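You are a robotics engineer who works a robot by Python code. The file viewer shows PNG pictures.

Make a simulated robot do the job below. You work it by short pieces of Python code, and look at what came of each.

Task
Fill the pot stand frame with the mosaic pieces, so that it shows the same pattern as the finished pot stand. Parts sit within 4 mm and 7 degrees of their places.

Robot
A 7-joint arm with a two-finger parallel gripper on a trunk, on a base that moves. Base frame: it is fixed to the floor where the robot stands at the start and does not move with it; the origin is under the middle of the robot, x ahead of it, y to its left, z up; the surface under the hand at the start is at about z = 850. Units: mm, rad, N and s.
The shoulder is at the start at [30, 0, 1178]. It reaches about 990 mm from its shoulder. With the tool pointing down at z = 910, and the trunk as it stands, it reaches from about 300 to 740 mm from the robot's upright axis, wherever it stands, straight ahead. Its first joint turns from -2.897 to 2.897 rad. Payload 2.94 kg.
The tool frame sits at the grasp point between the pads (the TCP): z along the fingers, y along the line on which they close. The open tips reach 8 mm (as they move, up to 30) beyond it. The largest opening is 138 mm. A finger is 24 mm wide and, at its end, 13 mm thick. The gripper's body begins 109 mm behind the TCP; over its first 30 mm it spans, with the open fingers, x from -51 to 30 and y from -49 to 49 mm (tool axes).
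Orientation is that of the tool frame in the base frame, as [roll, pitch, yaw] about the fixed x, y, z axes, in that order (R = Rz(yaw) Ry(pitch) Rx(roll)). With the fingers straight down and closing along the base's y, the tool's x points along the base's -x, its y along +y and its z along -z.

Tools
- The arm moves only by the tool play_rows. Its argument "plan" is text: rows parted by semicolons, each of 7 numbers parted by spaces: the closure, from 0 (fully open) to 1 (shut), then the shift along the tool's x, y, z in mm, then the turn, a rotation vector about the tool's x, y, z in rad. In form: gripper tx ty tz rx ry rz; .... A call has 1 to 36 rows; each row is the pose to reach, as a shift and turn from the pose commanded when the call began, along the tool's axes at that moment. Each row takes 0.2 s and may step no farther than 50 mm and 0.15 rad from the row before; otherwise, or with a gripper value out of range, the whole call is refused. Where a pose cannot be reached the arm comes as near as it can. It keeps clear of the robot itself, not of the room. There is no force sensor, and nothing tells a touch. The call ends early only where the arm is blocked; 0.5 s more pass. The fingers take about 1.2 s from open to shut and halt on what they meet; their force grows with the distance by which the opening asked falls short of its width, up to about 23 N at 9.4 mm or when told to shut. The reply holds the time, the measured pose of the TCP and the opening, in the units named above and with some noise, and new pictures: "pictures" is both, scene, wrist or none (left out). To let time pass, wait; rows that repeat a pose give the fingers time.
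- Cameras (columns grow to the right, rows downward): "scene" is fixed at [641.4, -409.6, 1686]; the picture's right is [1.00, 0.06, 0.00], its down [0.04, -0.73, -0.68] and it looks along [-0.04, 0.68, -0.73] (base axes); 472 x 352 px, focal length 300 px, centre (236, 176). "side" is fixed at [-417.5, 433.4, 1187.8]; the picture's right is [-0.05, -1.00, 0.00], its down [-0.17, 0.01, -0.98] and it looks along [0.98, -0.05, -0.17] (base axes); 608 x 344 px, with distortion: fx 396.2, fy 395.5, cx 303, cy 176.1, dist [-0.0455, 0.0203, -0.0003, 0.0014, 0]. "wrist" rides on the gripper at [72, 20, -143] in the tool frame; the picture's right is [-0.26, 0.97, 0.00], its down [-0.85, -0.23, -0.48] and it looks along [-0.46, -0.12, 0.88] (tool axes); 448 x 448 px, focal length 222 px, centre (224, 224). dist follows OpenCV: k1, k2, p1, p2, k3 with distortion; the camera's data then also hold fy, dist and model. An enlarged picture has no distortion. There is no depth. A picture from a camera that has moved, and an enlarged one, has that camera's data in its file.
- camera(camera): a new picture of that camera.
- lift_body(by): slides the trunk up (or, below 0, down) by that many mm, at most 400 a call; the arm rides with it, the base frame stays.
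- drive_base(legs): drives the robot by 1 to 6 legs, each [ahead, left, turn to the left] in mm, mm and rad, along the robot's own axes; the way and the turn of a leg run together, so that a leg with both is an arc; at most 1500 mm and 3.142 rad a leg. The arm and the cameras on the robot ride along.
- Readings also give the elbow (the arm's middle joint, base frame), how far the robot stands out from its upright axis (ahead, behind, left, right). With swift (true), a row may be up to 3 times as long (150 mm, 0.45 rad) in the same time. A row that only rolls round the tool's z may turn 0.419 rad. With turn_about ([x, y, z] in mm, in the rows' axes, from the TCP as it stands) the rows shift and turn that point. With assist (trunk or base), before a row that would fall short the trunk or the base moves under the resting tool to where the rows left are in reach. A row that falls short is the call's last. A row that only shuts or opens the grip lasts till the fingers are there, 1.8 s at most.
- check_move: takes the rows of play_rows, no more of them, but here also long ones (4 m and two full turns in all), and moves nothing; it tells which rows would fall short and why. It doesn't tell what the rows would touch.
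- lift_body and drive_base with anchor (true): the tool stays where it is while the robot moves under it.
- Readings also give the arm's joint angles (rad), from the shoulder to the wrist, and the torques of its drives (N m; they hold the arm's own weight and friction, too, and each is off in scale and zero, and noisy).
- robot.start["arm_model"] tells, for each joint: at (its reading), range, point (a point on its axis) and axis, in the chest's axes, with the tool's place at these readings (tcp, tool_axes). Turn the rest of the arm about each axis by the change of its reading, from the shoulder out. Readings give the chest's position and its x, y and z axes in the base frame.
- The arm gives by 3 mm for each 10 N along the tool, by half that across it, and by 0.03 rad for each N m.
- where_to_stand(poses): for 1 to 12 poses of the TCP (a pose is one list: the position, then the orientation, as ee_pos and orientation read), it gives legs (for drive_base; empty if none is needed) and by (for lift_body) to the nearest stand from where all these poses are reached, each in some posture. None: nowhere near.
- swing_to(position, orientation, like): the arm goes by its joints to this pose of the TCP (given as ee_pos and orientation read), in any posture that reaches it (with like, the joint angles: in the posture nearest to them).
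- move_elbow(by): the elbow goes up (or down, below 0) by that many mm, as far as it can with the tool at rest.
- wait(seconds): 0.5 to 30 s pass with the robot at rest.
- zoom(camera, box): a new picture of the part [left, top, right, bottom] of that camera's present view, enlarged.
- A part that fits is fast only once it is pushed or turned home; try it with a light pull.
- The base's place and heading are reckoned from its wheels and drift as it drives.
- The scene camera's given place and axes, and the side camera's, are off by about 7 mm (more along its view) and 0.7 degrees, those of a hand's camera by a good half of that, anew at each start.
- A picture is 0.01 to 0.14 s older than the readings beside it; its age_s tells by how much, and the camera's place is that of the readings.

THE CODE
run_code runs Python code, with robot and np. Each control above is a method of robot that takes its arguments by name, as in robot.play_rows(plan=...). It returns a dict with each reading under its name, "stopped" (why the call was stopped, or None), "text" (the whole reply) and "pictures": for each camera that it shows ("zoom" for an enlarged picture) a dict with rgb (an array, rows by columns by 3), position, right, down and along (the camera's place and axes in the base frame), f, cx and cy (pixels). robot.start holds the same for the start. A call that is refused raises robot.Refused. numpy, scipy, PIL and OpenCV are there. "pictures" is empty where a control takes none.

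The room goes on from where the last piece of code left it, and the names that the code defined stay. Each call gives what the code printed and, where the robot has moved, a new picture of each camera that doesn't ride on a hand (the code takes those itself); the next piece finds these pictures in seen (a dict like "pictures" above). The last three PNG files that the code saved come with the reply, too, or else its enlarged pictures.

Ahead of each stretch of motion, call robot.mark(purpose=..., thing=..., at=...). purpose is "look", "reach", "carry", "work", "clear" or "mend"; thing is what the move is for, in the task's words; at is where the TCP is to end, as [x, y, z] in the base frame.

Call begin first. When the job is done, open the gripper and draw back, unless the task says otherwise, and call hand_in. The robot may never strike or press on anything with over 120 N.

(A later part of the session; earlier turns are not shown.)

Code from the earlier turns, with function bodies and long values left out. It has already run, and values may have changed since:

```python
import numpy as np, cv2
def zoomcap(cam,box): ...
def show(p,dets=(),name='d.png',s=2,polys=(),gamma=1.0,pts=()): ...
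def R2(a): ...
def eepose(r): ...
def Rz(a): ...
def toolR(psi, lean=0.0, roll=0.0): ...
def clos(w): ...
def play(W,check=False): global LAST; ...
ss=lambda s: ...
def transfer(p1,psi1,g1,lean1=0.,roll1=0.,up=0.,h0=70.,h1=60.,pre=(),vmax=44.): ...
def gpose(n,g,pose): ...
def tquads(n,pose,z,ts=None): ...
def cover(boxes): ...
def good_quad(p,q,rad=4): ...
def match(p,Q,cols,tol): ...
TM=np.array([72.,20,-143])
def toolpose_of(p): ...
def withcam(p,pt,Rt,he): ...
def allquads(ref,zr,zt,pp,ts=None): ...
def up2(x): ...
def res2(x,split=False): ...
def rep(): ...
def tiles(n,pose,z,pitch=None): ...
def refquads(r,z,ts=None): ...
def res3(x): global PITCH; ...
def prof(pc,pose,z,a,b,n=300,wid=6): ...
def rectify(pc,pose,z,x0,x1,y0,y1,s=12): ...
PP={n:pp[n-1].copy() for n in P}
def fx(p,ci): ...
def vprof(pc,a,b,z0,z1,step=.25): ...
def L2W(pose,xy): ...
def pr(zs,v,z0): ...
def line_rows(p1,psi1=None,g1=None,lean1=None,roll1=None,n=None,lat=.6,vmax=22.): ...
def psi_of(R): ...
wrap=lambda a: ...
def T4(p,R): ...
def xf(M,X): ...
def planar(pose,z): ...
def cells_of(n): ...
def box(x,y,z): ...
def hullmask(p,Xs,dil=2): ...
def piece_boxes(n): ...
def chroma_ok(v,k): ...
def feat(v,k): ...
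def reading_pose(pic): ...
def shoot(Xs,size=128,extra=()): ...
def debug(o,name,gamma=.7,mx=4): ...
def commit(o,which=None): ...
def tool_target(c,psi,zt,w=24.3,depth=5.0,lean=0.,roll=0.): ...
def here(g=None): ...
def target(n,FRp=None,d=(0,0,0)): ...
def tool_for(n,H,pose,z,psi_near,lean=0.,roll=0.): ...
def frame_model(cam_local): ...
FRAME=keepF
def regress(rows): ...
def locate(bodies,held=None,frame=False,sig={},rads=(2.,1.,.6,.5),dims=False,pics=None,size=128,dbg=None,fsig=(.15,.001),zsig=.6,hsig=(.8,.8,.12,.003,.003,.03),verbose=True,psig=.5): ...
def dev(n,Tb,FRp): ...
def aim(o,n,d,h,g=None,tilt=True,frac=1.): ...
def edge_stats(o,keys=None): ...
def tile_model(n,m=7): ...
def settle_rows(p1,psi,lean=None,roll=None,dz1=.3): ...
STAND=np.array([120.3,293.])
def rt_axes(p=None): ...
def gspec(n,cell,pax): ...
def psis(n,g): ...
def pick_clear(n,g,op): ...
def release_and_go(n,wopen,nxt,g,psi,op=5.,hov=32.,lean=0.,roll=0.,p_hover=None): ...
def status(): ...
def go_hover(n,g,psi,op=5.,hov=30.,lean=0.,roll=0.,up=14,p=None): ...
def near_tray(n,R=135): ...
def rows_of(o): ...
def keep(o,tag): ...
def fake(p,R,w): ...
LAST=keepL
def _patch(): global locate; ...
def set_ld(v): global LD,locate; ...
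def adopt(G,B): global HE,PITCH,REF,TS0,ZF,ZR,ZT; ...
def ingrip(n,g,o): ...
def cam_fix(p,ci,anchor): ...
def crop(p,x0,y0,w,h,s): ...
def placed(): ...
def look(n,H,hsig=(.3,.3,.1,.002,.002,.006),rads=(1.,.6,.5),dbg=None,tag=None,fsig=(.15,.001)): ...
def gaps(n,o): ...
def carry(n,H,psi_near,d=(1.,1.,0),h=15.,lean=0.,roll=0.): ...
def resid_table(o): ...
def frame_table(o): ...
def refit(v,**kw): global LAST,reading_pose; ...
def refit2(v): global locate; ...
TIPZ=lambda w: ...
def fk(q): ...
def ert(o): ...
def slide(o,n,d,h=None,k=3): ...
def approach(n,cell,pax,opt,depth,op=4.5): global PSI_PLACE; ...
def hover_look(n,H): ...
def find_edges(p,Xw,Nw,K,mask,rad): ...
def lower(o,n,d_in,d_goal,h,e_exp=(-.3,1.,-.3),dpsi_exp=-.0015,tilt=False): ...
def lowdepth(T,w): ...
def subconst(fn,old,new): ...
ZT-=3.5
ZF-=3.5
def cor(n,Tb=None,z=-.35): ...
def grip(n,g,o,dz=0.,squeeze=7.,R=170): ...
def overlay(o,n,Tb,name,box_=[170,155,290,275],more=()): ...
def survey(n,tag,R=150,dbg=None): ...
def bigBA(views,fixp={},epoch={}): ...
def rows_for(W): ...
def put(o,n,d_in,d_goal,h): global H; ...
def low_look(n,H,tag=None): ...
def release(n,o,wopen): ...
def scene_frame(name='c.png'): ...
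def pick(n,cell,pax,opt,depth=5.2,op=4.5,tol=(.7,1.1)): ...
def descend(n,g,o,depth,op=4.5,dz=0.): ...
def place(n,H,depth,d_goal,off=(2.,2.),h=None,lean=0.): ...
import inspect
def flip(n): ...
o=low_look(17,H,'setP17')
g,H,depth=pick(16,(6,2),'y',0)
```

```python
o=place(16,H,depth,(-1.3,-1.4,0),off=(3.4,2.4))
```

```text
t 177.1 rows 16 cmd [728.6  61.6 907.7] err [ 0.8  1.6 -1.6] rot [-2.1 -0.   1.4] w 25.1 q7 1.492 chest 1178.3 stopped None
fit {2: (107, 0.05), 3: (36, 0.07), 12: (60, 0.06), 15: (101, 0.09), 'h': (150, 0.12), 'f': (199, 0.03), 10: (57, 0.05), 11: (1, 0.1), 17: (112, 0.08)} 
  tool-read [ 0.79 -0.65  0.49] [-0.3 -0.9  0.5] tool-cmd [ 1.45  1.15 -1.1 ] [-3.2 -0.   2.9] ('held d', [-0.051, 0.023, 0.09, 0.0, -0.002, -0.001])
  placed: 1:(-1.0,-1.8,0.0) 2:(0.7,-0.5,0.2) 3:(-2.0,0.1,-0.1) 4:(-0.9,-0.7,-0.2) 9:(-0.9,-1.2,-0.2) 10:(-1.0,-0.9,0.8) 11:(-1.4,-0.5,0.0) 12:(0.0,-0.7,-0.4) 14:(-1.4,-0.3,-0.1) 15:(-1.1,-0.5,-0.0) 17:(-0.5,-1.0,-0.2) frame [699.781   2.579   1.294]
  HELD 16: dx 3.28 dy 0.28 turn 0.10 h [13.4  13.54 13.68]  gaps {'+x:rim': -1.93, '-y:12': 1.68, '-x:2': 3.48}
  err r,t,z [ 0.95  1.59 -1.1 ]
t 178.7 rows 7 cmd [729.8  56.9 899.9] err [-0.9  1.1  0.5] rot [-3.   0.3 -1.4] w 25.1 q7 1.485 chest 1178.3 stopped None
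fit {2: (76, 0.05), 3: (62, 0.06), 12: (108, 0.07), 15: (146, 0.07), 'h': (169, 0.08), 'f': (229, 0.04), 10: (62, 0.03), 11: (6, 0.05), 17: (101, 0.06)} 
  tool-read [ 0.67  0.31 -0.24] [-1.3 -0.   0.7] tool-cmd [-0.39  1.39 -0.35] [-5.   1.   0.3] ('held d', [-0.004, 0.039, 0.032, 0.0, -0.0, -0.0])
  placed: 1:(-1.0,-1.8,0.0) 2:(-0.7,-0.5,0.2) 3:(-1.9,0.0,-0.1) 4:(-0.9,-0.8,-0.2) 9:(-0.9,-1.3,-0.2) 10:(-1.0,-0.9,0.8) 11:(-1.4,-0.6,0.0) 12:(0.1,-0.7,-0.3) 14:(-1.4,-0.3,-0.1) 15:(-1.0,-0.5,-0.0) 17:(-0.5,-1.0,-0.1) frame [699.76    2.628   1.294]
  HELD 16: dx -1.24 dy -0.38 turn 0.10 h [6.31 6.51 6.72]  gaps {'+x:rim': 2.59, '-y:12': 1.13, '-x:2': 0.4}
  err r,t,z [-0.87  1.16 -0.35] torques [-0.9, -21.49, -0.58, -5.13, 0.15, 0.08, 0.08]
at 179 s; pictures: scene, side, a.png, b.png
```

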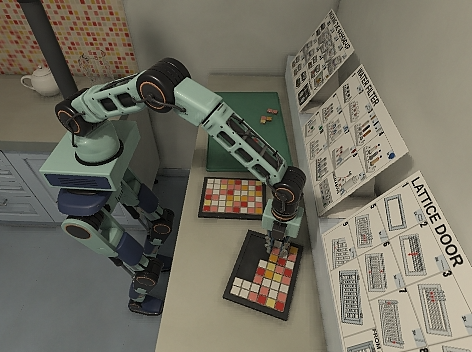

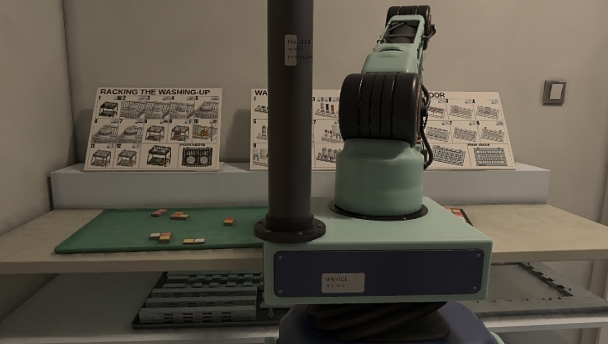

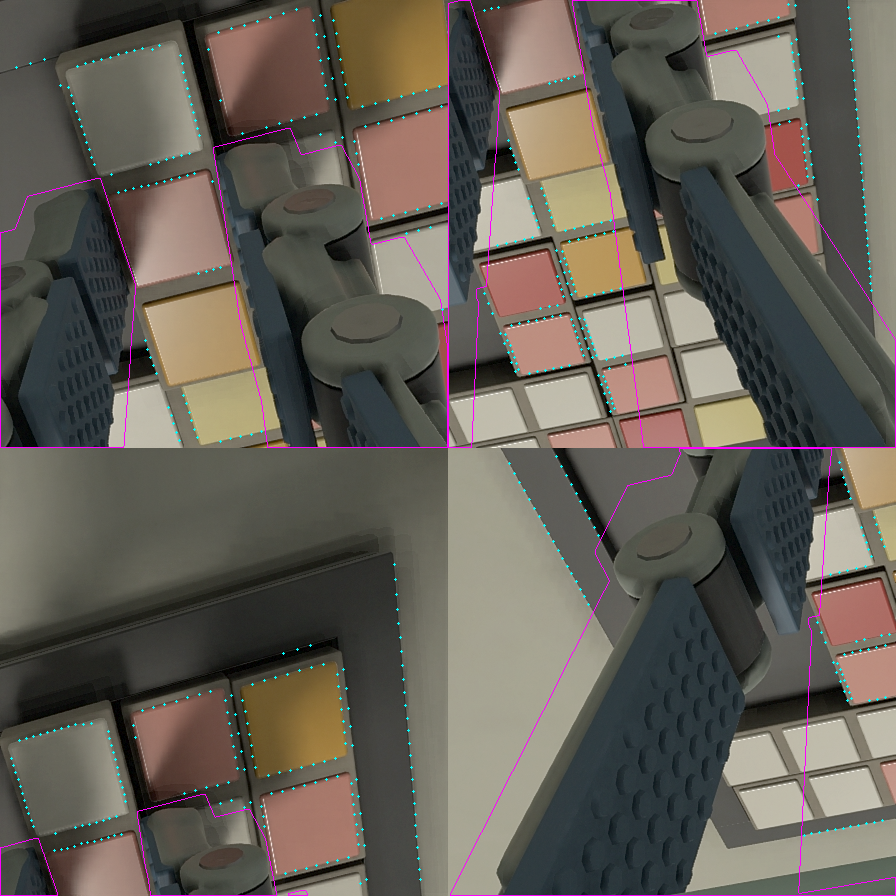

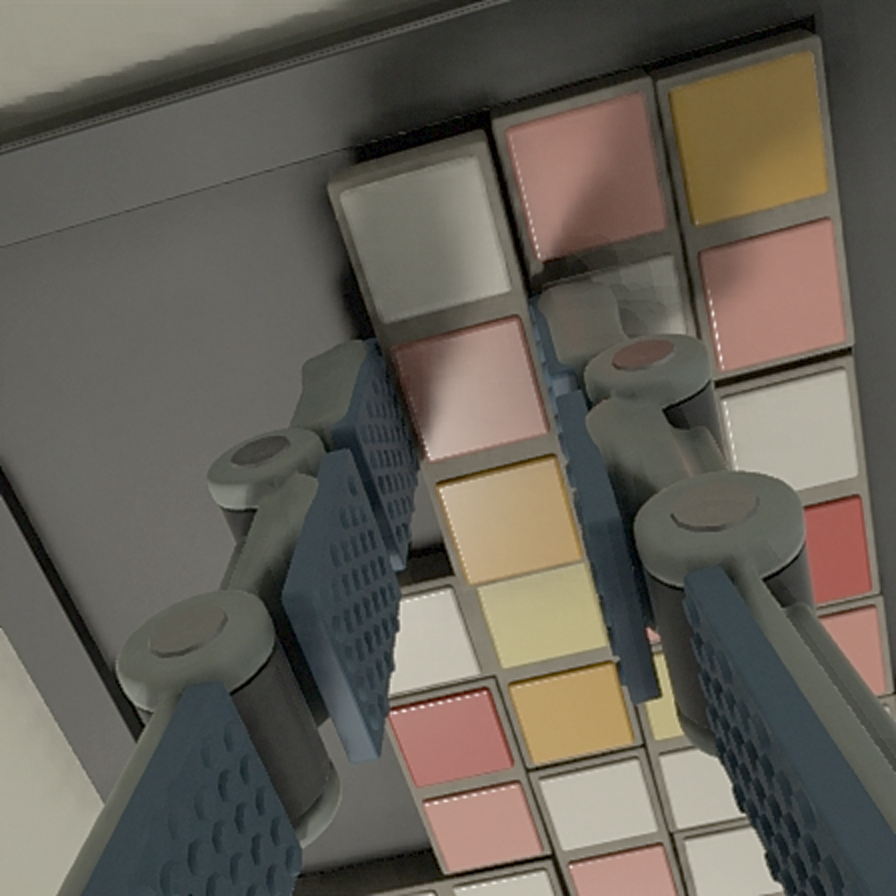

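```python
o2=release(16,o,30)
g=gspec(8,(5.5,3),'x'); psis(8,g); print(pick_clear(8,g,4.5))
g=gspec(8,(5.5,3),'y'); psis(8,g); print(pick_clear(8,g,4.5))
```

```text
t 179.2 rows 1 cmd [729.8  56.9 899.9] err [-1.   0.9  0.4] rot [-2.6 -1.9 -1.4] w 29.9 q7 1.485 chest 1178.3 stopped None
fit {2: (110, 0.06), 3: (54, 0.05), 10: (66, 0.03), 15: (129, 0.07), 16: (82, 0.08), 17: (106, 0.09), 'f': (236, 0.02), 12: (63, 0.07)} 
  tool-read [ 0.57  0.19 -0.2 ] [-1.5  0.7  0.4] tool-cmd [-0.56  1.08 -0.41] [-5.1  0.3  0. ] 
  placed: 1:(-1.0,-1.8,0.0) 2:(-1.0,-0.5,0.1) 3:(-1.9,0.1,-0.1) 4:(-1.0,-0.8,-0.2) 9:(-0.9,-1.3,-0.2) 10:(-1.0,-0.9,0.7) 11:(-1.4,-0.6,0.0) 12:(0.0,-0.8,-0.2) 14:(-1.4,-0.4,-0.1) 15:(-1.1,-0.5,-0.0) 16:(-1.5,-0.5,0.2) 17:(-0.5,-1.0,-0.2) frame [699.728   2.644   1.294]
  8 pick psi 184 q7 -2.26 r 504 camx 552 | place psi -196 q7 3.13 r 628 camx 765
  8 pick psi 4 q7 0.88 r 504 camx 406 | place psi -16 q7 -0.01 r 628 camx 638
((np.float64(18.6), 6), np.float64(12.5))
  8 pick psi -86 q7 2.45 r 504 camx 494 | place psi -106 q7 1.56 r 628 camx 740
  8 pick psi 94 q7 -0.69 r 504 camx 464 | place psi 74 q7 -1.58 r 628 camx 662
((np.float64(48.9), 6), np.float64(-4.8))
at 179 s; pictures: scene, side, rel.png
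```

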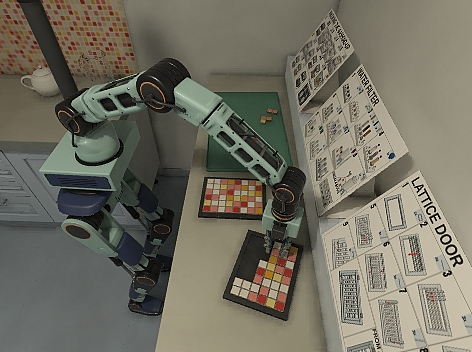

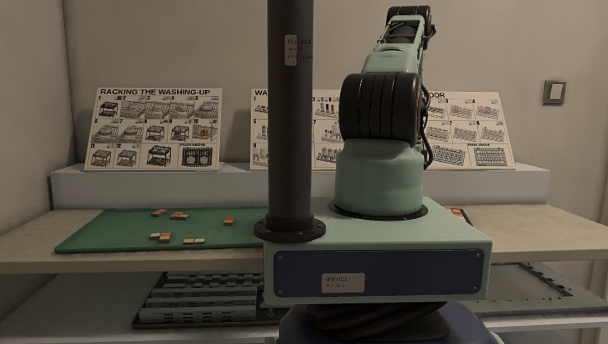

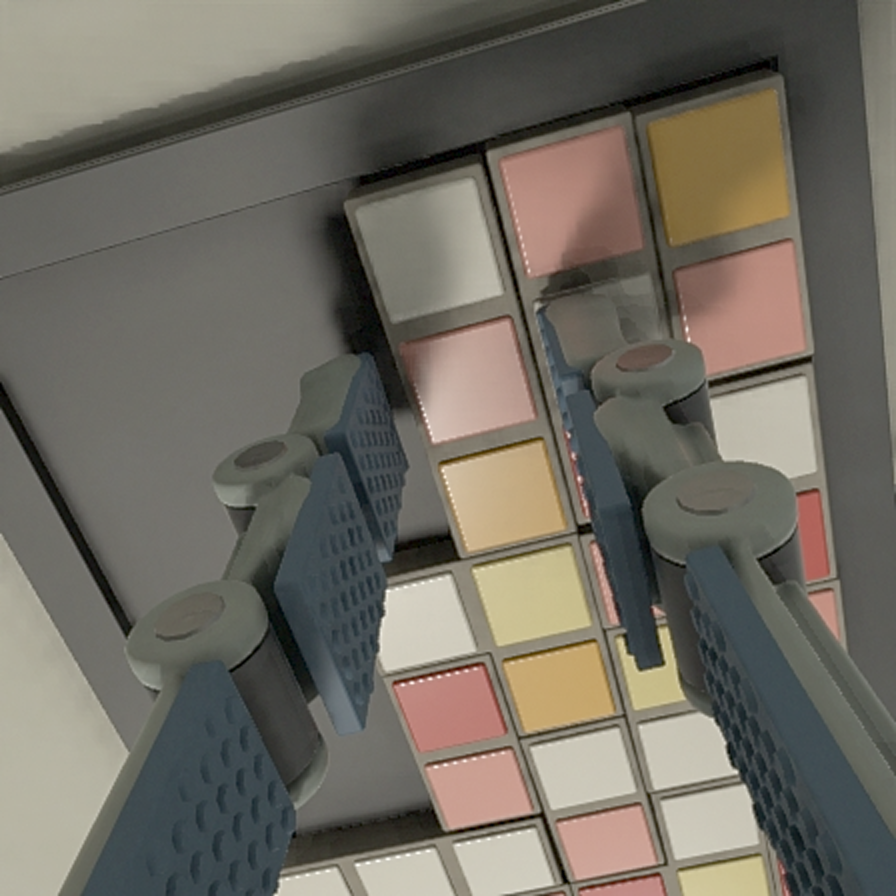

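```python
g,H,depth=pick(8,(5.5,3),'x',1)
print(depth)
```

```text
8 pick psi 184 q7 -2.26 r 504 camx 552 | place psi -196 q7 3.13 r 628 camx 765
  8 pick psi 4 q7 0.88 r 504 camx 406 | place psi -16 q7 -0.01 r 628 camx 638
  finger room ((np.float64(18.6), 6), np.float64(12.5))
t 183.9 rows 21 cmd [479.1 646.8 916.3] err [-0.9  0.7 -0.8] rot [-1.5 -2.1 -2.4] w 58.2 q7 1.152 chest 1178.0 stopped None
fit {6: (39, 0.16), 8: (97, 0.12)} 
  tool-read [0.26 0.21 0.18] [-0.1  0.2 -0.1] tool-cmd [-1.03  0.93 -1.68] [-1.8 -1.7 -1.7] 
t 185.0 rows 4 cmd [479.8 645.9 888.4] err [ 0.   2.6 -2.6] rot [-2.5 -1.2 -0.1] w 58.2 q7 1.166 chest 1178.0 stopped None
fit {6: (78, 0.09), 8: (69, 0.13)} 
  tool-read [-0.24 -0.23 -0.07] [ 0.1  0.1 -0. ] tool-cmd [-0.69  2.1  -2.25] [-2.  -1.7  1. ] 
  grip point in tool [-0.42 -0.96 22.58] depth 7.19 skew 0.0
  grip point in tool [-0.42 -0.96 22.58] depth 7.19 skew 0.0
t 185.6 rows 2 cmd [479.8 645.9 889.8] err [-0.7  1.6 -1.8] rot [-2.5 -1.2 -0.1] w 49.6 q7 1.164 chest 1178.0 stopped None
fit {6: (56, 0.07), 8: (41, 0.07)} 
  tool-read [ 0.04 -0.05 -0.4 ] [ 0.   0.2 -0.2] tool-cmd [-0.76  1.1  -1.79] [-2.6 -1.4  0.1] 
  grip point in tool [-0.54 -0.28 24.43] depth 5.34 skew 0.3
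5.344253684274566
at 186 s; pictures: scene, side, grip.png
```

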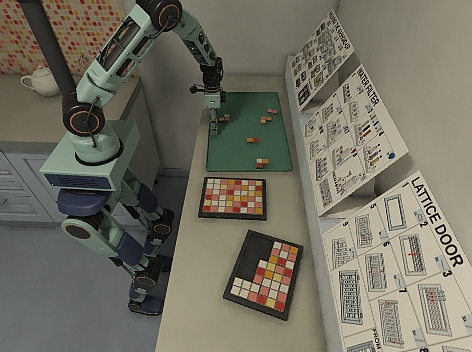

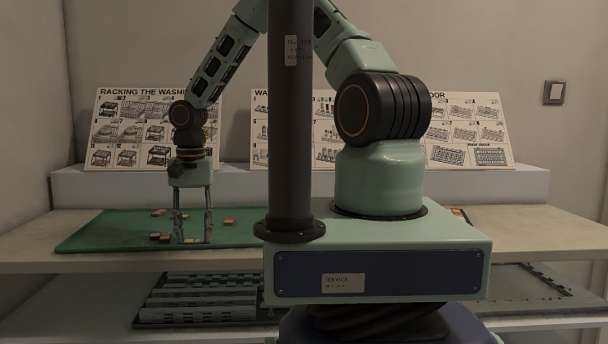

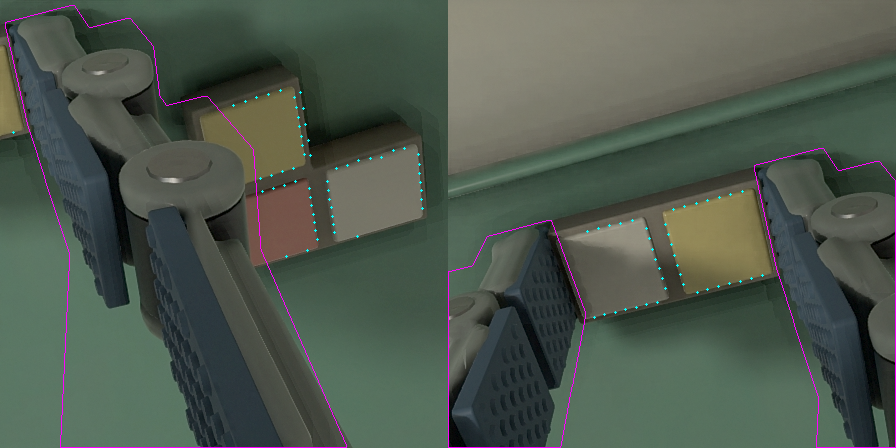

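```python
o=place(8,H,depth,(-1.4,-2.2,0),off=(2.4,3.4))
```

```text
t 190.1 rows 20 cmd [699.5  56.2 906.1] err [ 1.4 -0.6 -1.1] rot [1.4 2.7 2.6] w 49.6 q7 0.108 chest 1177.9 stopped None
fit {2: (24, 0.02), 3: (137, 0.09), 12: (156, 0.06), 16: (167, 0.05), 'h': (251, 0.1), 'f': (329, 0.04), 4: (30, 0.02), 10: (79, 0.07), 11: (7, 0.03), 14: (139, 0.09), 17: (130, 0.12), 15: (41, 0.07)} 
  tool-read [ 0.79  1.   -0.04] [-2.3  0.7 -0.2] tool-cmd [ 1.55 -0.61 -0.6 ] [-2.5  4.8  2.7] ('held d', [0.004, -0.114, 0.059, 0.002, -0.002, 0.001])
  placed: 1:(-0.8,-1.9,-0.0) 2:(-0.9,-0.7,0.1) 3:(-1.8,-0.2,-0.1) 4:(-0.7,-0.9,-0.1) 9:(-0.8,-1.4,-0.2) 10:(-1.0,-1.2,0.6) 11:(-1.3,-0.7,-0.0) 12:(0.0,-0.8,-0.6) 14:(-1.5,-0.6,0.1) 15:(-1.1,-0.6,-0.0) 16:(-1.4,-0.7,0.1) 17:(-0.4,-1.0,0.3) frame [699.561   2.546   1.294]
  HELD 8: dx 0.59 dy 0.09 turn 0.18 h [13.94 14.02]  gaps {'-y:16': 1.78, '-x:2': 2.49}
  err r,t,z [ 1.66  0.02 -0.6 ]
t 191.7 rows 7 cmd [702.1  52.6 898.2] err [ 0.2 -0.3  0.5] rot [1.4 2.7 1.6] w 49.6 q7 0.106 chest 1177.9 stopped None
fit {2: (21, 0.03), 3: (133, 0.13), 12: (99, 0.07), 16: (128, 0.07), 'h': (190, 0.09), 4: (30, 0.02), 10: (62, 0.08), 11: (11, 0.01), 14: (136, 0.05), 17: (101, 0.1), 'f': (335, 0.05), 15: (26, 0.09)} 
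  tool-read [-0.23  0.48  0.07] [-2.3  1.1  0.3] tool-cmd [-0.35  1.14  0.65] [-1.9  5.   1.4] ('held d', [-0.011, -0.003, 0.013, 0.0, -0.0, -0.0])
  placed: 1:(-0.8,-1.9,-0.0) 2:(-0.9,-0.7,0.1) 3:(-1.8,-0.1,0.1) 4:(-0.7,-0.9,-0.0) 9:(-0.8,-1.4,-0.2) 10:(-1.0,-1.2,0.6) 11:(-1.3,-0.7,-0.0) 12:(-0.0,-0.8,-0.7) 14:(-1.5,-0.6,-0.0) 15:(-1.1,-0.6,0.0) 16:(-1.4,-0.8,0.0) 17:(-0.5,-1.0,0.3) frame [699.57    2.534   1.294]
  HELD 8: dx -0.95 dy -1.03 turn 0.15 h [7.31 7.37]  gaps {'-y:16': 0.77, '-x:2': 0.96}
  err r,t,z [-0.76  0.92  0.65] torques [-1.33, -20.53, 2.29, -4.6, 0.18, 0.0, 0.05]
at 192 s; pictures: scene, side, a.png, b.png
```

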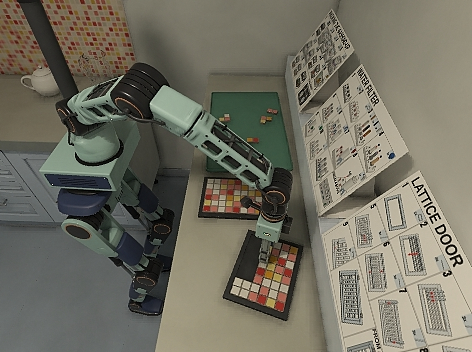

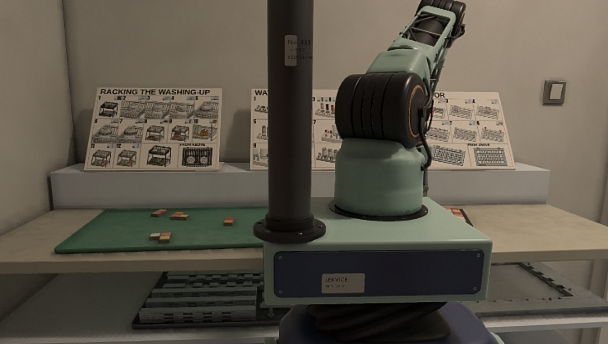

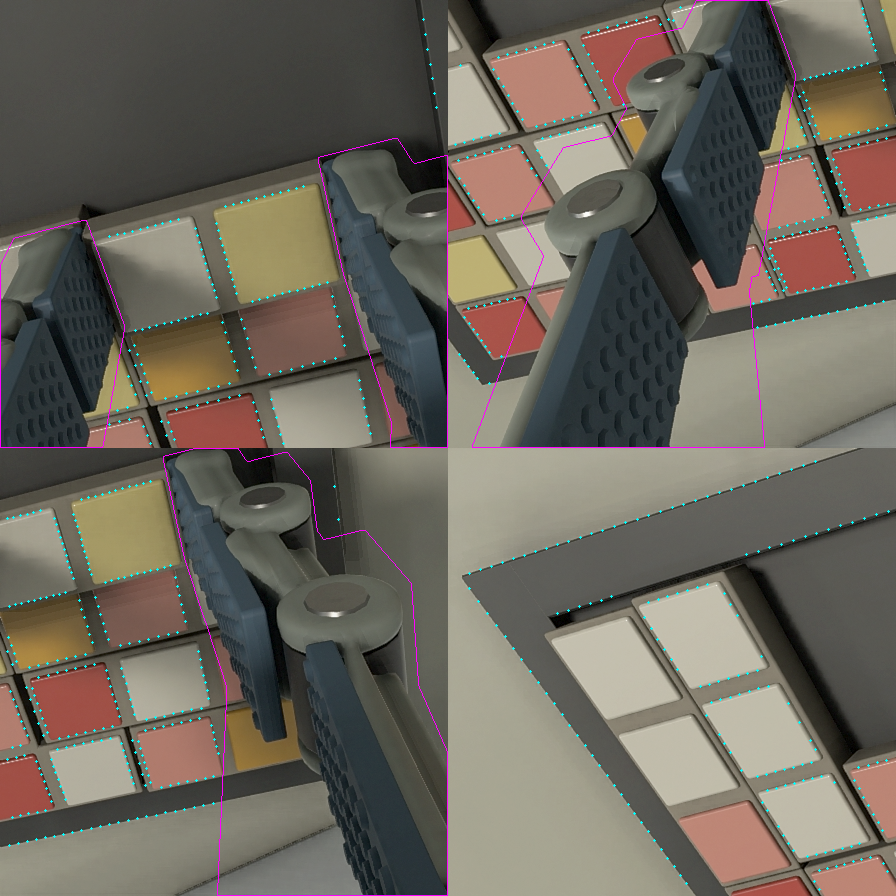

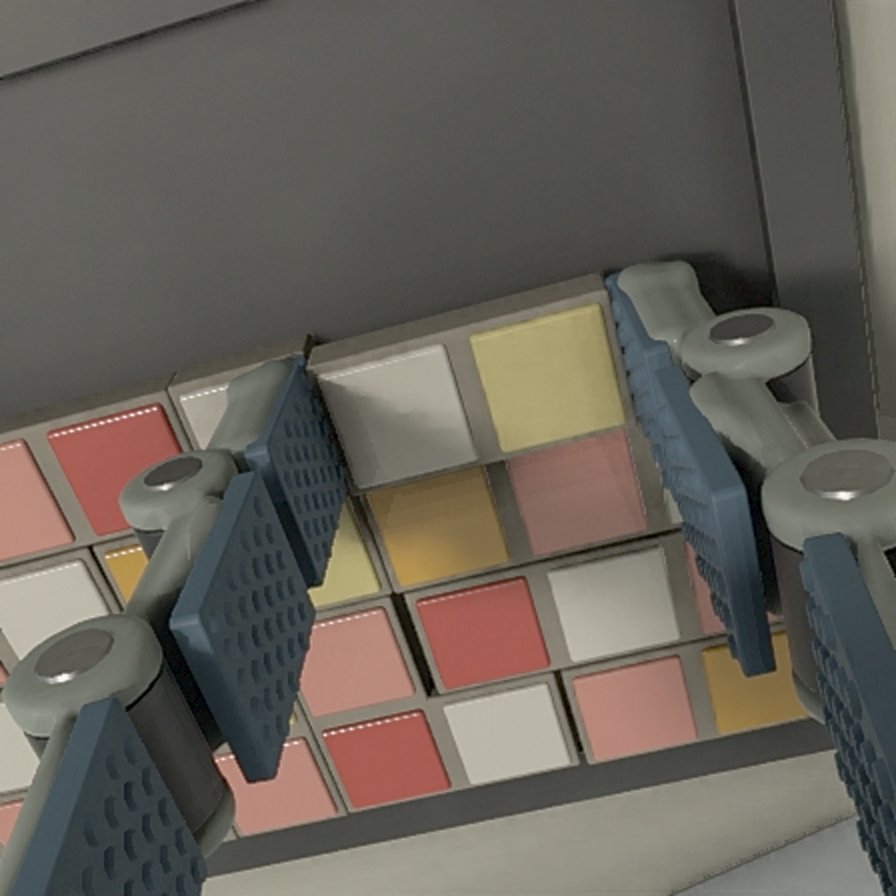

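```python
slide(o,8,(-1.3,-2.0,0),h=6.5,k=2)
o=low_look(8,H,'setP8')
```

```text
t 192.4 rows 2 cmd [702.9  52.  897.4] err [-0.1  0.4  0.8] rot [-2.6  3.9 -1.4] w 49.6 q7 0.108 chest 1177.9 stopped None
fit {2: (21, 0.03), 3: (132, 0.14), 12: (100, 0.07), 16: (136, 0.08), 'h': (187, 0.09), 4: (30, 0.01), 10: (78, 0.08), 11: (7, 0.01), 14: (130, 0.06), 17: (101, 0.1), 'f': (336, 0.04), 15: (25, 0.09)} 
  tool-read [-0.41  0.8   0.23] [-2.3  1.5  1.2] tool-cmd [-0.77  1.71  0.99] [-4.8  5.6  0.5] ('held d', [-0.011, -0.002, 0.013, 0.0, -0.0, -0.0])
  placed: 1:(-0.8,-2.0,0.0) 2:(-0.9,-0.7,0.1) 3:(-1.8,-0.5,0.1) 4:(-0.7,-0.9,0.0) 9:(-0.7,-1.4,-0.2) 10:(-1.0,-1.2,0.6) 11:(-1.2,-0.8,-0.0) 12:(-0.0,-0.9,-0.6) 14:(-1.5,-0.6,0.0) 15:(-1.1,-0.6,0.1) 16:(-1.4,-1.3,-0.1) 17:(-0.5,-1.0,0.3) frame [699.533   2.526   1.294]
  HELD 8: dx -0.93 dy -1.47 turn 0.11 h [6.8  6.94]  gaps {'-y:16': 0.73, '-x:2': 0.97}
  err r,t,z [-1.37  1.28  0.99] torques [-2.13, -19.37, 1.94, -5.18, 0.2, -0.35, 0.15]
at 192 s; pictures: scene, side, b.png
```

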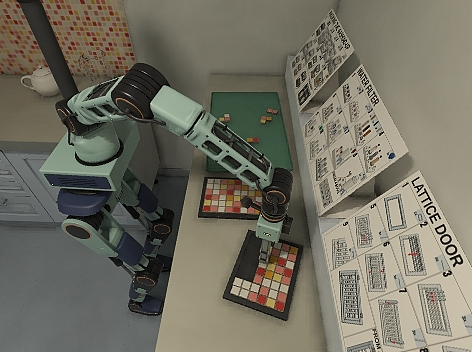

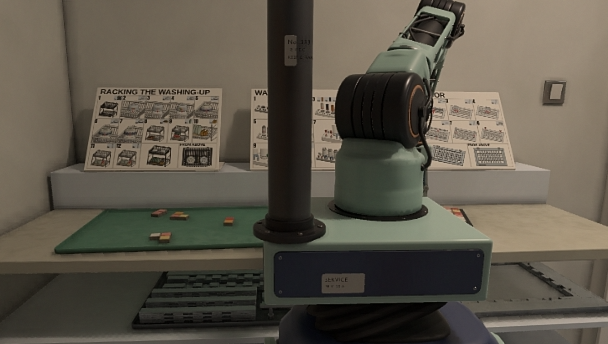

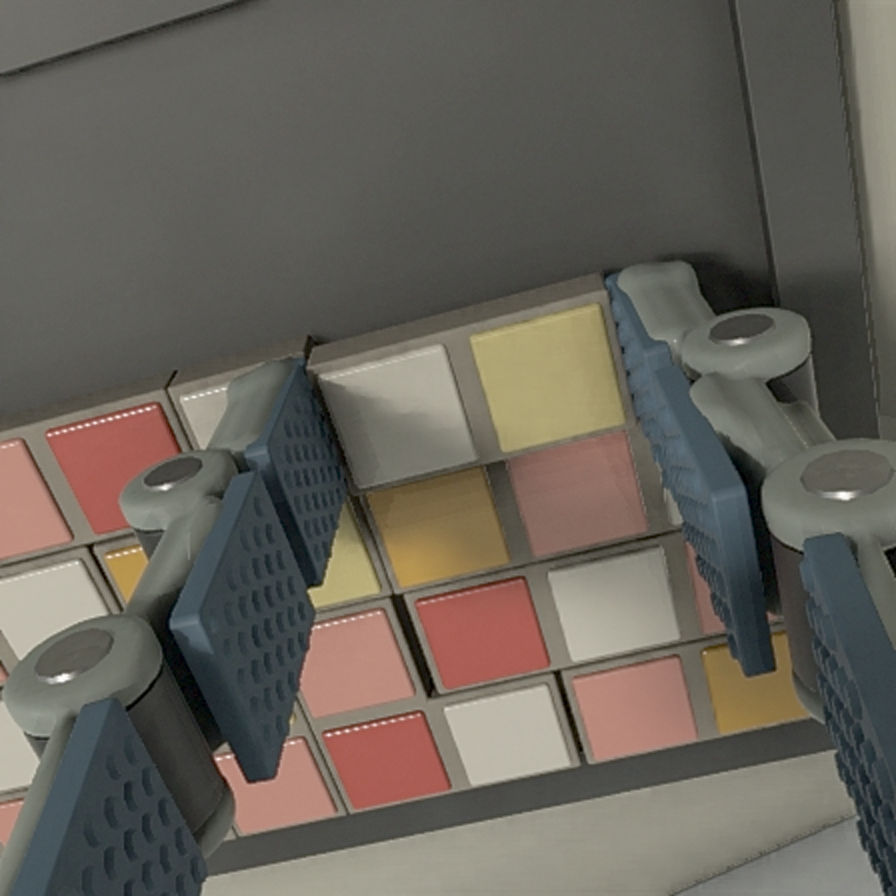

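```python
o2=release(8,o,55)
for n,cell,ax in ((5,(3.5,4),'x'),(5,(3.5,4),'y'),(7,(2,4.5),'y'),(7,(2.5,5),'x'),(7,(2,4),'x'),(7,(3,5),'y')):
    g=gspec(n,cell,ax); print(n,cell,ax); psis(n,g); print('   ',pick_clear(n,g,4.5),pick_clear(n,g,3))
```

```text
t 193.2 rows 1 cmd [702.9  52.  897.4] err [-0.7  2.3  0.7] rot [-5.5  4.7 -0.4] w 55.7 q7 0.112 chest 1177.9 stopped None
fit {2: (32, 0.03), 3: (140, 0.11), 8: (57, 0.07), 10: (39, 0.06), 11: (12, 0.02), 12: (143, 0.07), 15: (51, 0.09), 16: (146, 0.05), 17: (82, 0.12), 'f': (315, 0.02), 4: (13, 0.01), 14: (82, 0.07)} 
  tool-read [-0.17 -0.4  -0.04] [ 0.1 -0.8  0.2] tool-cmd [-1.12  1.12  0.52] [-6.2  4.4  0.2] 
  placed: 1:(-0.8,-2.0,-0.0) 2:(0.9,-1.2,-0.2) 3:(-2.2,-0.7,-0.1) 4:(-0.7,-0.9,-0.0) 8:(-0.9,-1.8,0.2) 9:(-0.7,-1.5,-0.2) 10:(-1.2,-1.1,0.5) 11:(-1.2,-0.8,-0.0) 12:(-0.3,-1.1,-0.4) 14:(-1.6,-0.5,-0.0) 15:(-1.5,-0.5,0.1) 16:(0.4,-1.4,-0.1) 17:(-1.3,-1.0,0.5) frame [699.492   2.521   1.294]
5 (3.5, 4) x
  5 pick psi 73 q7 -0.41 r 800 camx 694 | place psi -16 q7 -0.10 r 611 camx 599
  5 pick psi -107 q7 2.73 r 800 camx 774 | place psi -196 q7 3.04 r 611 camx 727
    ((np.float64(38.4), 7), np.float64(-2.6)) ((np.float64(38.4), 7), np.float64(-1.2))
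5 (3.5, 4) y
  5 pick psi 163 q7 -1.98 r 800 camx 797 | place psi 74 q7 -1.67 r 611 camx 624
  5 pick psi -17 q7 1.16 r 800 camx 671 | place psi -106 q7 1.47 r 611 camx 702
    ((np.float64(20.7), 7), np.float64(19.2)) ((np.float64(22.2), 7), np.float64(19.7))
7 (2, 4.5) y
  7 pick psi -7 q7 0.96 r 722 camx 623 | place psi 74 q7 -1.74 r 607 camx 602
  7 pick psi 173 q7 -2.18 r 722 camx 761 | place psi -106 q7 1.41 r 607 camx 679
    ((np.float64(25.1), 5), np.float64(68.8)) ((np.float64(26.6), 5), np.float64(69.1))
7 (2.5, 5) x
  7 pick psi -97 q7 2.53 r 740 camx 735 | place psi -16 q7 -0.15 r 592 camx 568
  7 pick psi 83 q7 -0.61 r 740 camx 677 | place psi -196 q7 2.99 r 592 camx 696
    ((np.float64(35.9), 5), np.float64(30.4)) ((np.float64(35.9), 5), np.float64(31.9))
7 (2, 4) x
  7 pick psi -97 q7 2.52 r 713 camx 719 | place psi -16 q7 -0.16 r 619 camx 589
  7 pick psi 83 q7 -0.63 r 713 camx 661 | place psi -196 q7 2.98 r 619 camx 717
    ((np.float64(64.5), 5), np.float64(60.3)) ((np.float64(64.7), 5), np.float64(61.8))
7 (3, 5) y
  7 pick psi -7 q7 0.94 r 749 camx 649 | place psi 74 q7 -1.70 r 589 camx 596
  7 pick psi 173 q7 -2.20 r 749 camx 787 | place psi -106 q7 1.44 r 589 camx 674
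    ((np.float64(20.9), 5), np.float64(44.1)) ((np.float64(22.4), 5), np.float64(44.4))
at 193 s; pictures: scene, side, rel.png
```

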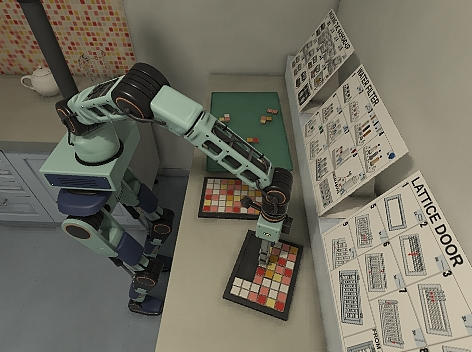

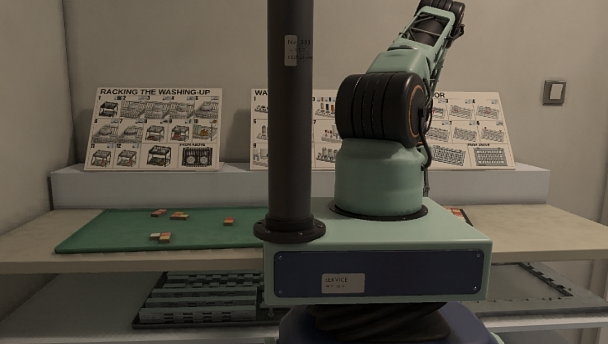

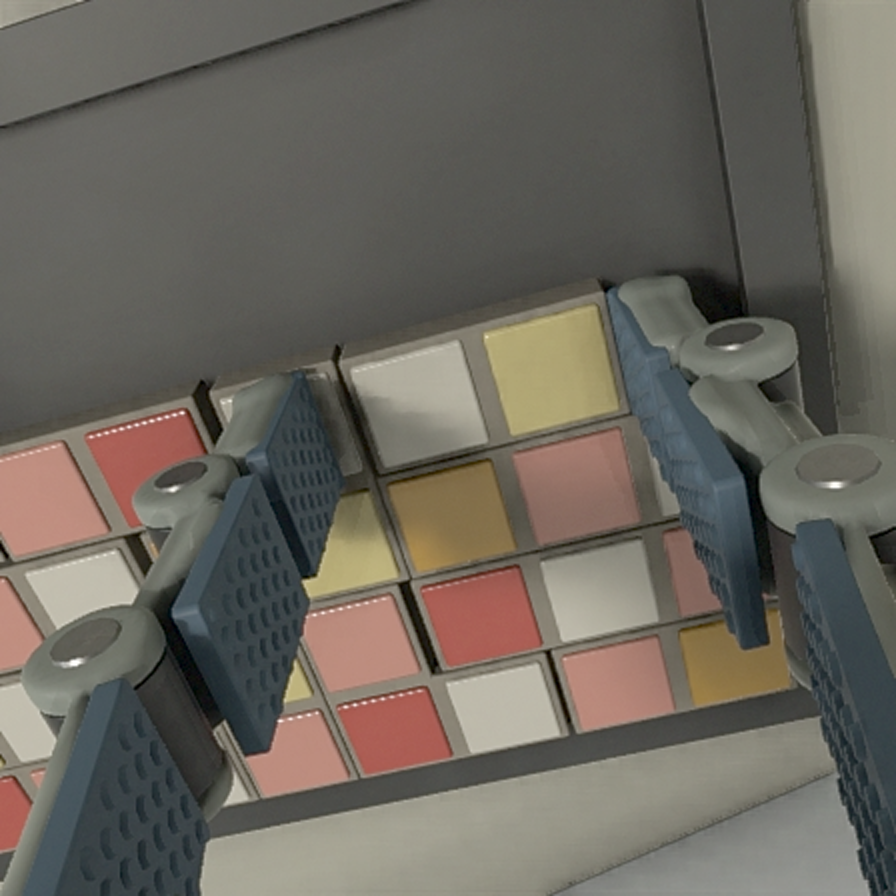

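```python
bs=[2,3,8,12,15,16,17,10,11,14]
o3=locate(bs,frame=True,sig={m:(1.,.02) for m in bs},rads=(2.5,2,1.2,.6,.5),dbg='a.png')
for m in bs: print(m,dev(m,planar(o3['poses'][m],ZF),o3['frame'])[0].round(3))
F1=zoomcap('wrist',[160,180,260,280]); show(F1,name='b.png',gamma=.6)
r=robot.camera(camera='wrist'); print(r['text'][:900])
```

```text
fit {2: (30, 0.07), 3: (122, 0.15), 8: (135, 0.12), 12: (135, 0.07), 15: (85, 0.07), 16: (152, 0.07), 11: (12, 0.01), 'f': (348, 0.04), 17: (85, 0.07), 10: (29, 0.11), 14: (82, 0.06)} 
  tool-read [-0.06 -0.11  0.06] [-1.   0.3  0. ] tool-cmd [-1.02  1.41  0.62] [-7.3  5.4 -0. ] 
2 [ 1.304 -1.226 -0.011]
3 [-1.822 -0.807 -0.005]
8 [ 1.437 -1.861  0.002]
12 [ 0.007 -1.094 -0.006]
15 [-1.144 -0.593  0.001]
16 [ 0.743 -1.422 -0.001]
17 [-0.98  -1.048  0.007]
10 [-1.091 -1.211  0.008]
11 [-1.334 -0.89  -0.001]
14 [-1.491 -0.577 -0.   ]
taken
at 193 s; pictures: a.png, b.png
```

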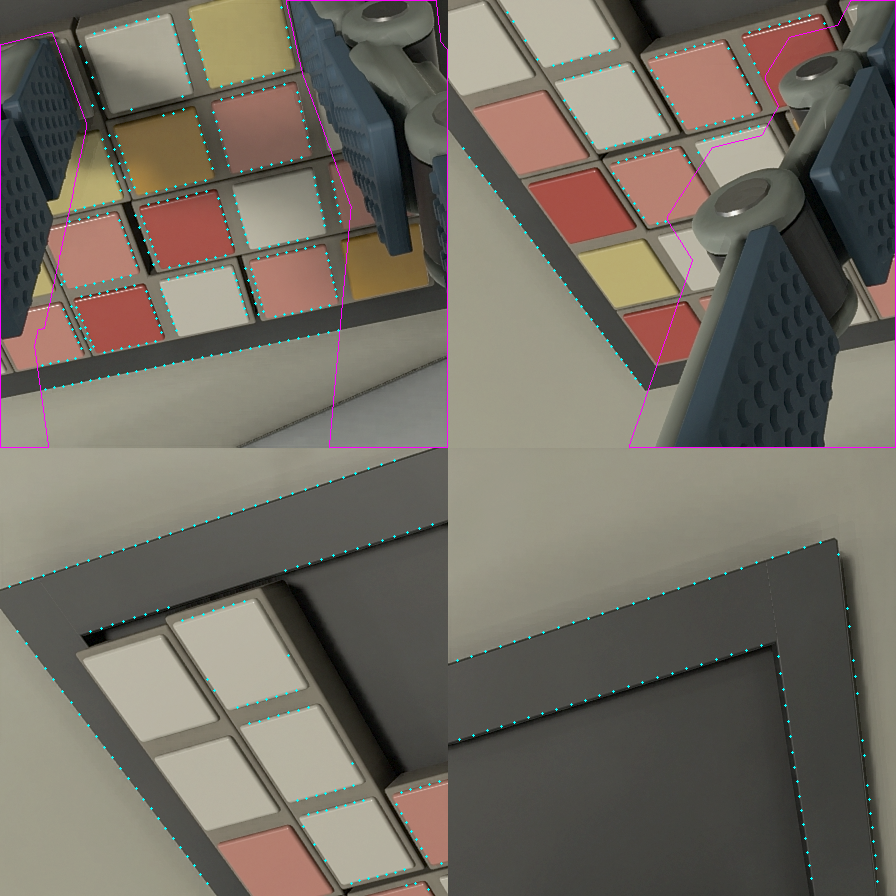

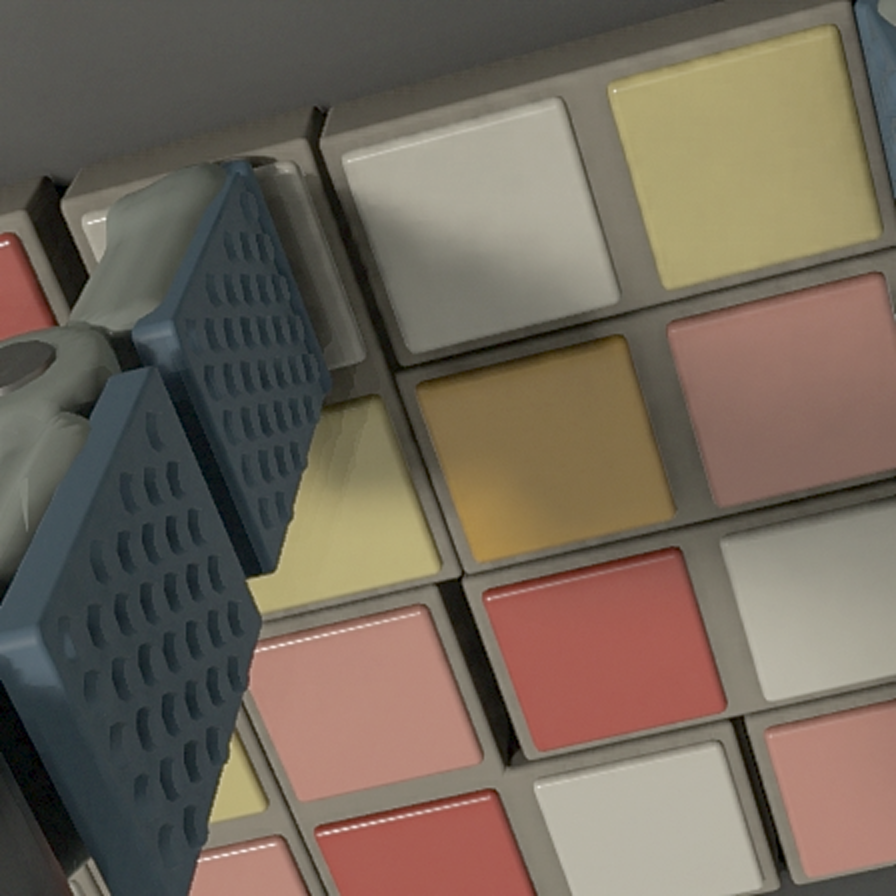

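```python
commit(o3); FRAME['pose']=o3['frame'].copy(); status()
g=gspec(5,(3.5,4),'y'); ps=psis(5,g); psi,PSI_PLACE=ps[1]
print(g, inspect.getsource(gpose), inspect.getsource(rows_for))
for sh in (0,4):
  for lam in (24,26,27,28,30):
    LEAN=-np.radians(lam); dc=6.3-12*np.sin(-LEAN)
    c,_=gpose(5,g,PP[5]); c=c-sh*np.array([np.cos(psi),np.sin(psi)])
    p=tool_target(c,psi,ZT,g['w'],dc,LEAN); wr=p-toolR(psi,LEAN)[:,2]*272
    print(sh,lam,p.round(1),wr.round(0),np.linalg.norm(wr[:2]-STAND).round(1),'cam',(p+toolR(psi,LEAN)@TM).round(0))
```

```text
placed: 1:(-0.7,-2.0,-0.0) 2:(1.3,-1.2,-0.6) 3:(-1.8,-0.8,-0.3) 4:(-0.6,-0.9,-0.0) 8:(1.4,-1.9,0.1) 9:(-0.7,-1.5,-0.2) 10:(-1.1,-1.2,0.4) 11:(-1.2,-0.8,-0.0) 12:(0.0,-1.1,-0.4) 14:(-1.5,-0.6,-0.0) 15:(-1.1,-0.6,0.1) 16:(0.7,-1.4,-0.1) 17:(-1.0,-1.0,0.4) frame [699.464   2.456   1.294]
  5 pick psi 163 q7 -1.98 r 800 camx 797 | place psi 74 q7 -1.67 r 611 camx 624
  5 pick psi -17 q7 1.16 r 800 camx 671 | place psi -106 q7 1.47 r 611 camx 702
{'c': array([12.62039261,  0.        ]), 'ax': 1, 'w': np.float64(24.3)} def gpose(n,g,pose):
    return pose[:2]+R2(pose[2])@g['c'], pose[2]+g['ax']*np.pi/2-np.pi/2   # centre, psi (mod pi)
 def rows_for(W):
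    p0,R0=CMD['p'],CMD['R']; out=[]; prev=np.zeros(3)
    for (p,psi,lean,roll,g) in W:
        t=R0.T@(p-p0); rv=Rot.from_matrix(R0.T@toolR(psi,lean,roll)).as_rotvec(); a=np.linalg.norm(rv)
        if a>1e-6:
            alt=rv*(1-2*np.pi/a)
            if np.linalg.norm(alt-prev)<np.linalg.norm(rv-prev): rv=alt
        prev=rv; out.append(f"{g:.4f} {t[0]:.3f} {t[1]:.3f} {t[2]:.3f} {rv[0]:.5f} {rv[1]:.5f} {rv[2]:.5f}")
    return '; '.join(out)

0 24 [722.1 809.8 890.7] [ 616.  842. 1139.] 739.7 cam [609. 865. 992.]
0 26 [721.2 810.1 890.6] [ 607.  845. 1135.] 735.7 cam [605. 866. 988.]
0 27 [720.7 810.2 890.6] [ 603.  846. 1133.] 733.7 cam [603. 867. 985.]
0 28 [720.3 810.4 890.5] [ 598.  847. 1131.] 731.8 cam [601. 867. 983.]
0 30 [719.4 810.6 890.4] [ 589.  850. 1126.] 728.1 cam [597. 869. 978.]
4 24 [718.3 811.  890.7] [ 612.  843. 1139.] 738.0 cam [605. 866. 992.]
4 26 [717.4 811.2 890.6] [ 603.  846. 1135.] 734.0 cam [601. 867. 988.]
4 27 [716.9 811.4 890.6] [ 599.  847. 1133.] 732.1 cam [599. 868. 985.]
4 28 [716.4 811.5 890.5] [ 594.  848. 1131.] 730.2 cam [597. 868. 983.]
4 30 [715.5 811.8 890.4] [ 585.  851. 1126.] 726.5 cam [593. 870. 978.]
at 193 s; pictures: none, as the robot has not moved
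```

```python
for lam in (26,27,28,29,30):
    LEAN=-np.radians(lam); dc=6.2-12*np.sin(-LEAN)
    c,_=gpose(5,g,PP[5]); c=c-4*np.array([np.cos(psi),np.sin(psi)])
    p=tool_target(c,psi,ZT,g['w'],dc,LEAN)
    W=transfer(p+[0,0,24],psi,clos(33.3),LEAN,0.,up=14,h0=55,h1=45)+[(p,psi,LEAN,0.,clos(33.3)),(p+[2,2,0],psi,LEAN,0.,clos(33.3))]
    print(lam,len(W),robot.check_move(plan=rows_for(W))['text'][:300])
```

```text
26 25 would fall short: row 25 (row 25: the arm is stretched; short by 4.0 mm and 0.0 rad; no clear posture reaches the last pose from here; it does with the base 100.0 mm ahead and 0.0 to the left; it does with the tool turned by [0.227, -0.07, 0.122] rad about the base axes; with assist the robot looks 
27 25 every row is in reach
28 25 every row is in reach
29 25 every row is in reach
30 25 every row is in reach
at 193 s; pictures: scene, side
```

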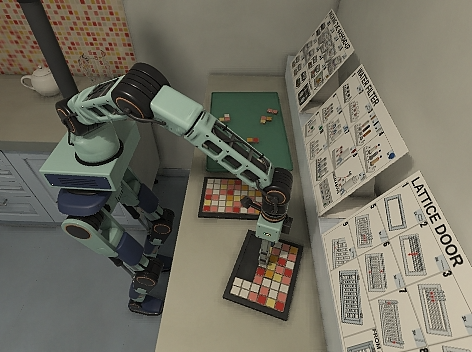

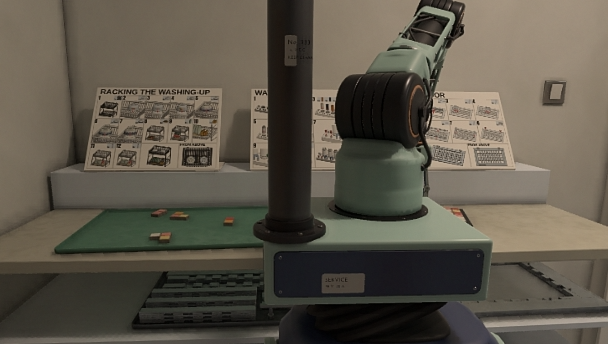

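```python
LEAN=-np.radians(30); dc=6.2-12*np.sin(-LEAN)
c,_=gpose(5,g,PP[5]); p=tool_target(c,psi,ZT,g['w'],dc,LEAN)
go_hover(5,g,psi,op=4.5,hov=22,lean=LEAN,p=p)
o=survey(5,'hov5',R=230,dbg='a.png'); ingrip(5,g,o); print(PP[5], lowdepth(o['T'],33))
scene_frame()
```

```text
t 198.4 rows 23 cmd [719.4 810.6 912.5] err [ 0.   0.6 -1.9] rot [-0.9 -1.2 -1.2] w 33.6 q7 1.405 chest 1177.9 stopped None
fit {5: (98, 0.06), 7: (69, 0.04)} 
  tool-read [-0.11 -0.01 -0.34] [0.2 0.8 0.1] tool-cmd [-0.67  0.36 -2.67] [-0.5 -0.   0.5] 
  grip point in tool [ 8.52 -0.37 48.46] depth -17.18 skew -0.1
[746.78374331 802.06984195   2.84601002] -13.303913380155109
at 198 s; pictures: scene, side, a.png, c.png
```

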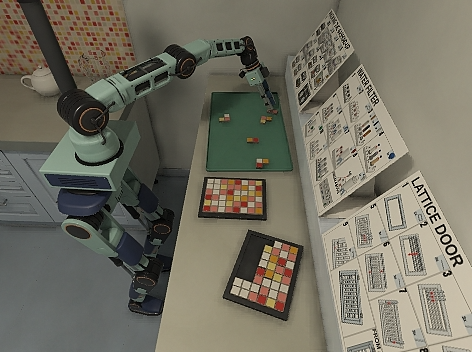

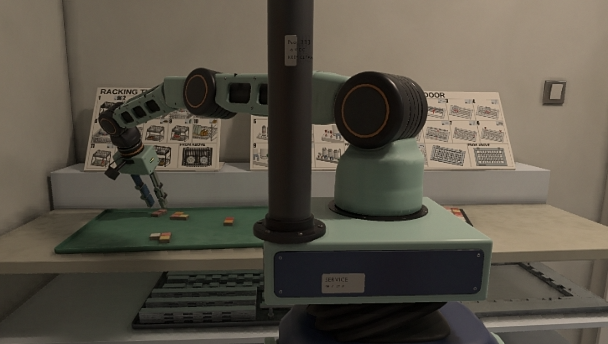

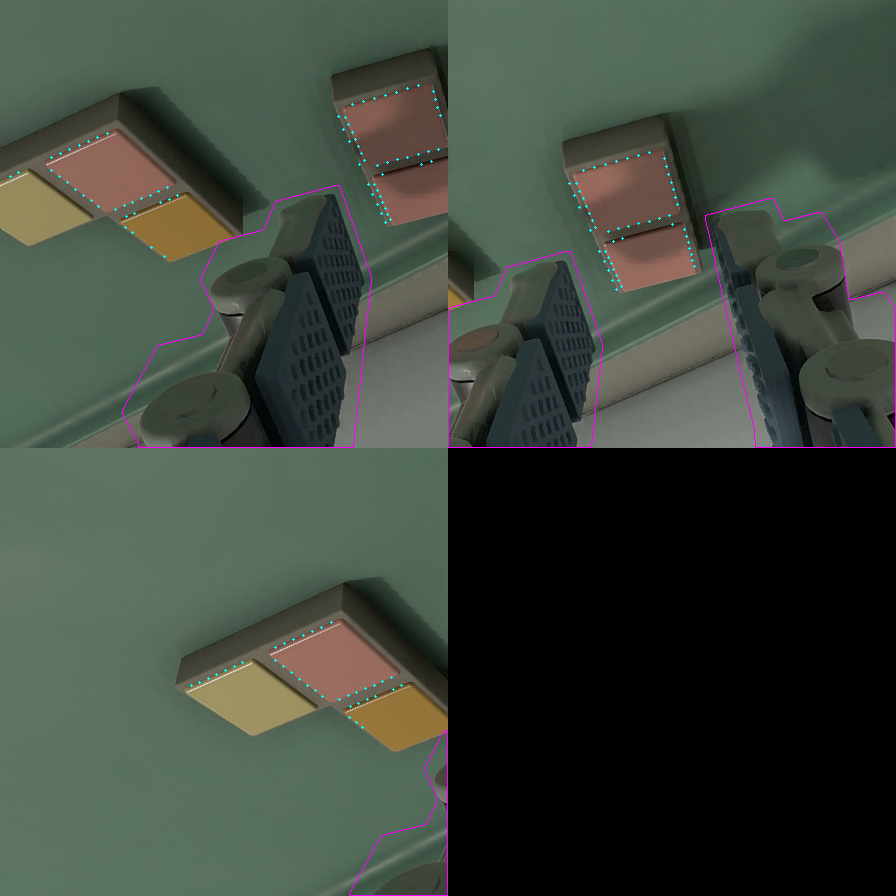

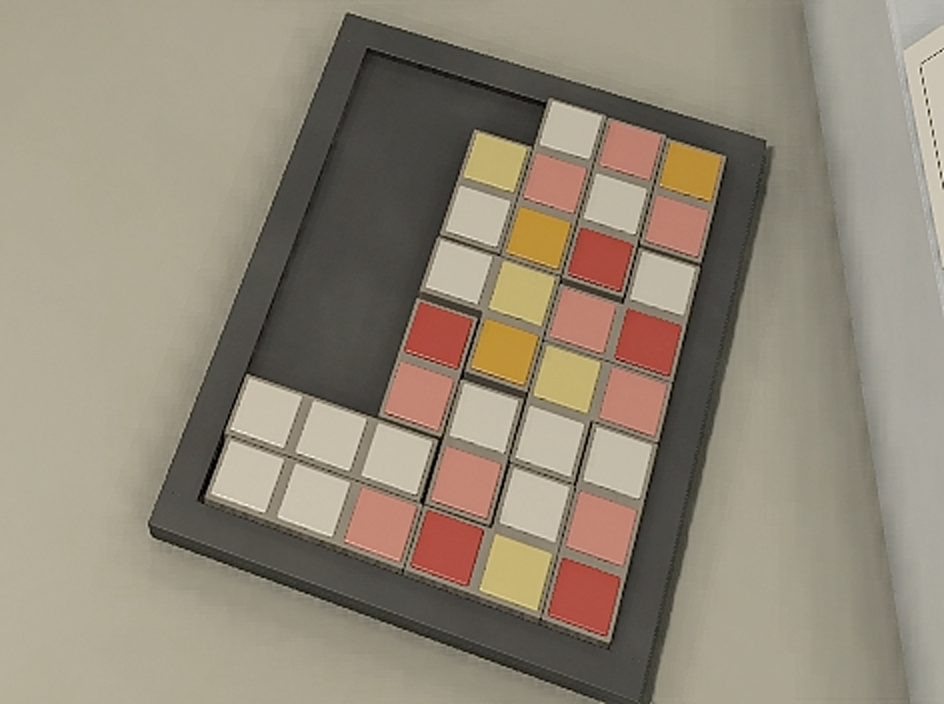

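```python
descend(5,g,o,dc,4.5,dz=0.9)
o=survey(5,'low5',R=230,dbg='a.png'); ingrip(5,g,o); print(lowdepth(o['T'],g['w']), LAST['joint torques'])
```

```text
t 199.7 rows 4 cmd [720.2 809.7 891.8] err [-0.8  1.7 -0.6] rot [ 1.4 -2.9  3.3] w 33.6 q7 1.408 chest 1177.9 stopped None
fit {5: (86, 0.11), 7: (50, 0.19)} 
  tool-read [ 0.25 -0.23 -0.23] [0.3 1.2 0.2] tool-cmd [-0.42  0.69 -0.83] [ 0.8 -0.1  3.4] 
  grip point in tool [ 0.47  0.2  31.33] depth -0.04 skew -0.2
5.735110567332526 [-1.15, -24.92, -1.27, -5.63, -0.91, -0.22, 0.23]
at 200 s; pictures: scene, side, a.png
```

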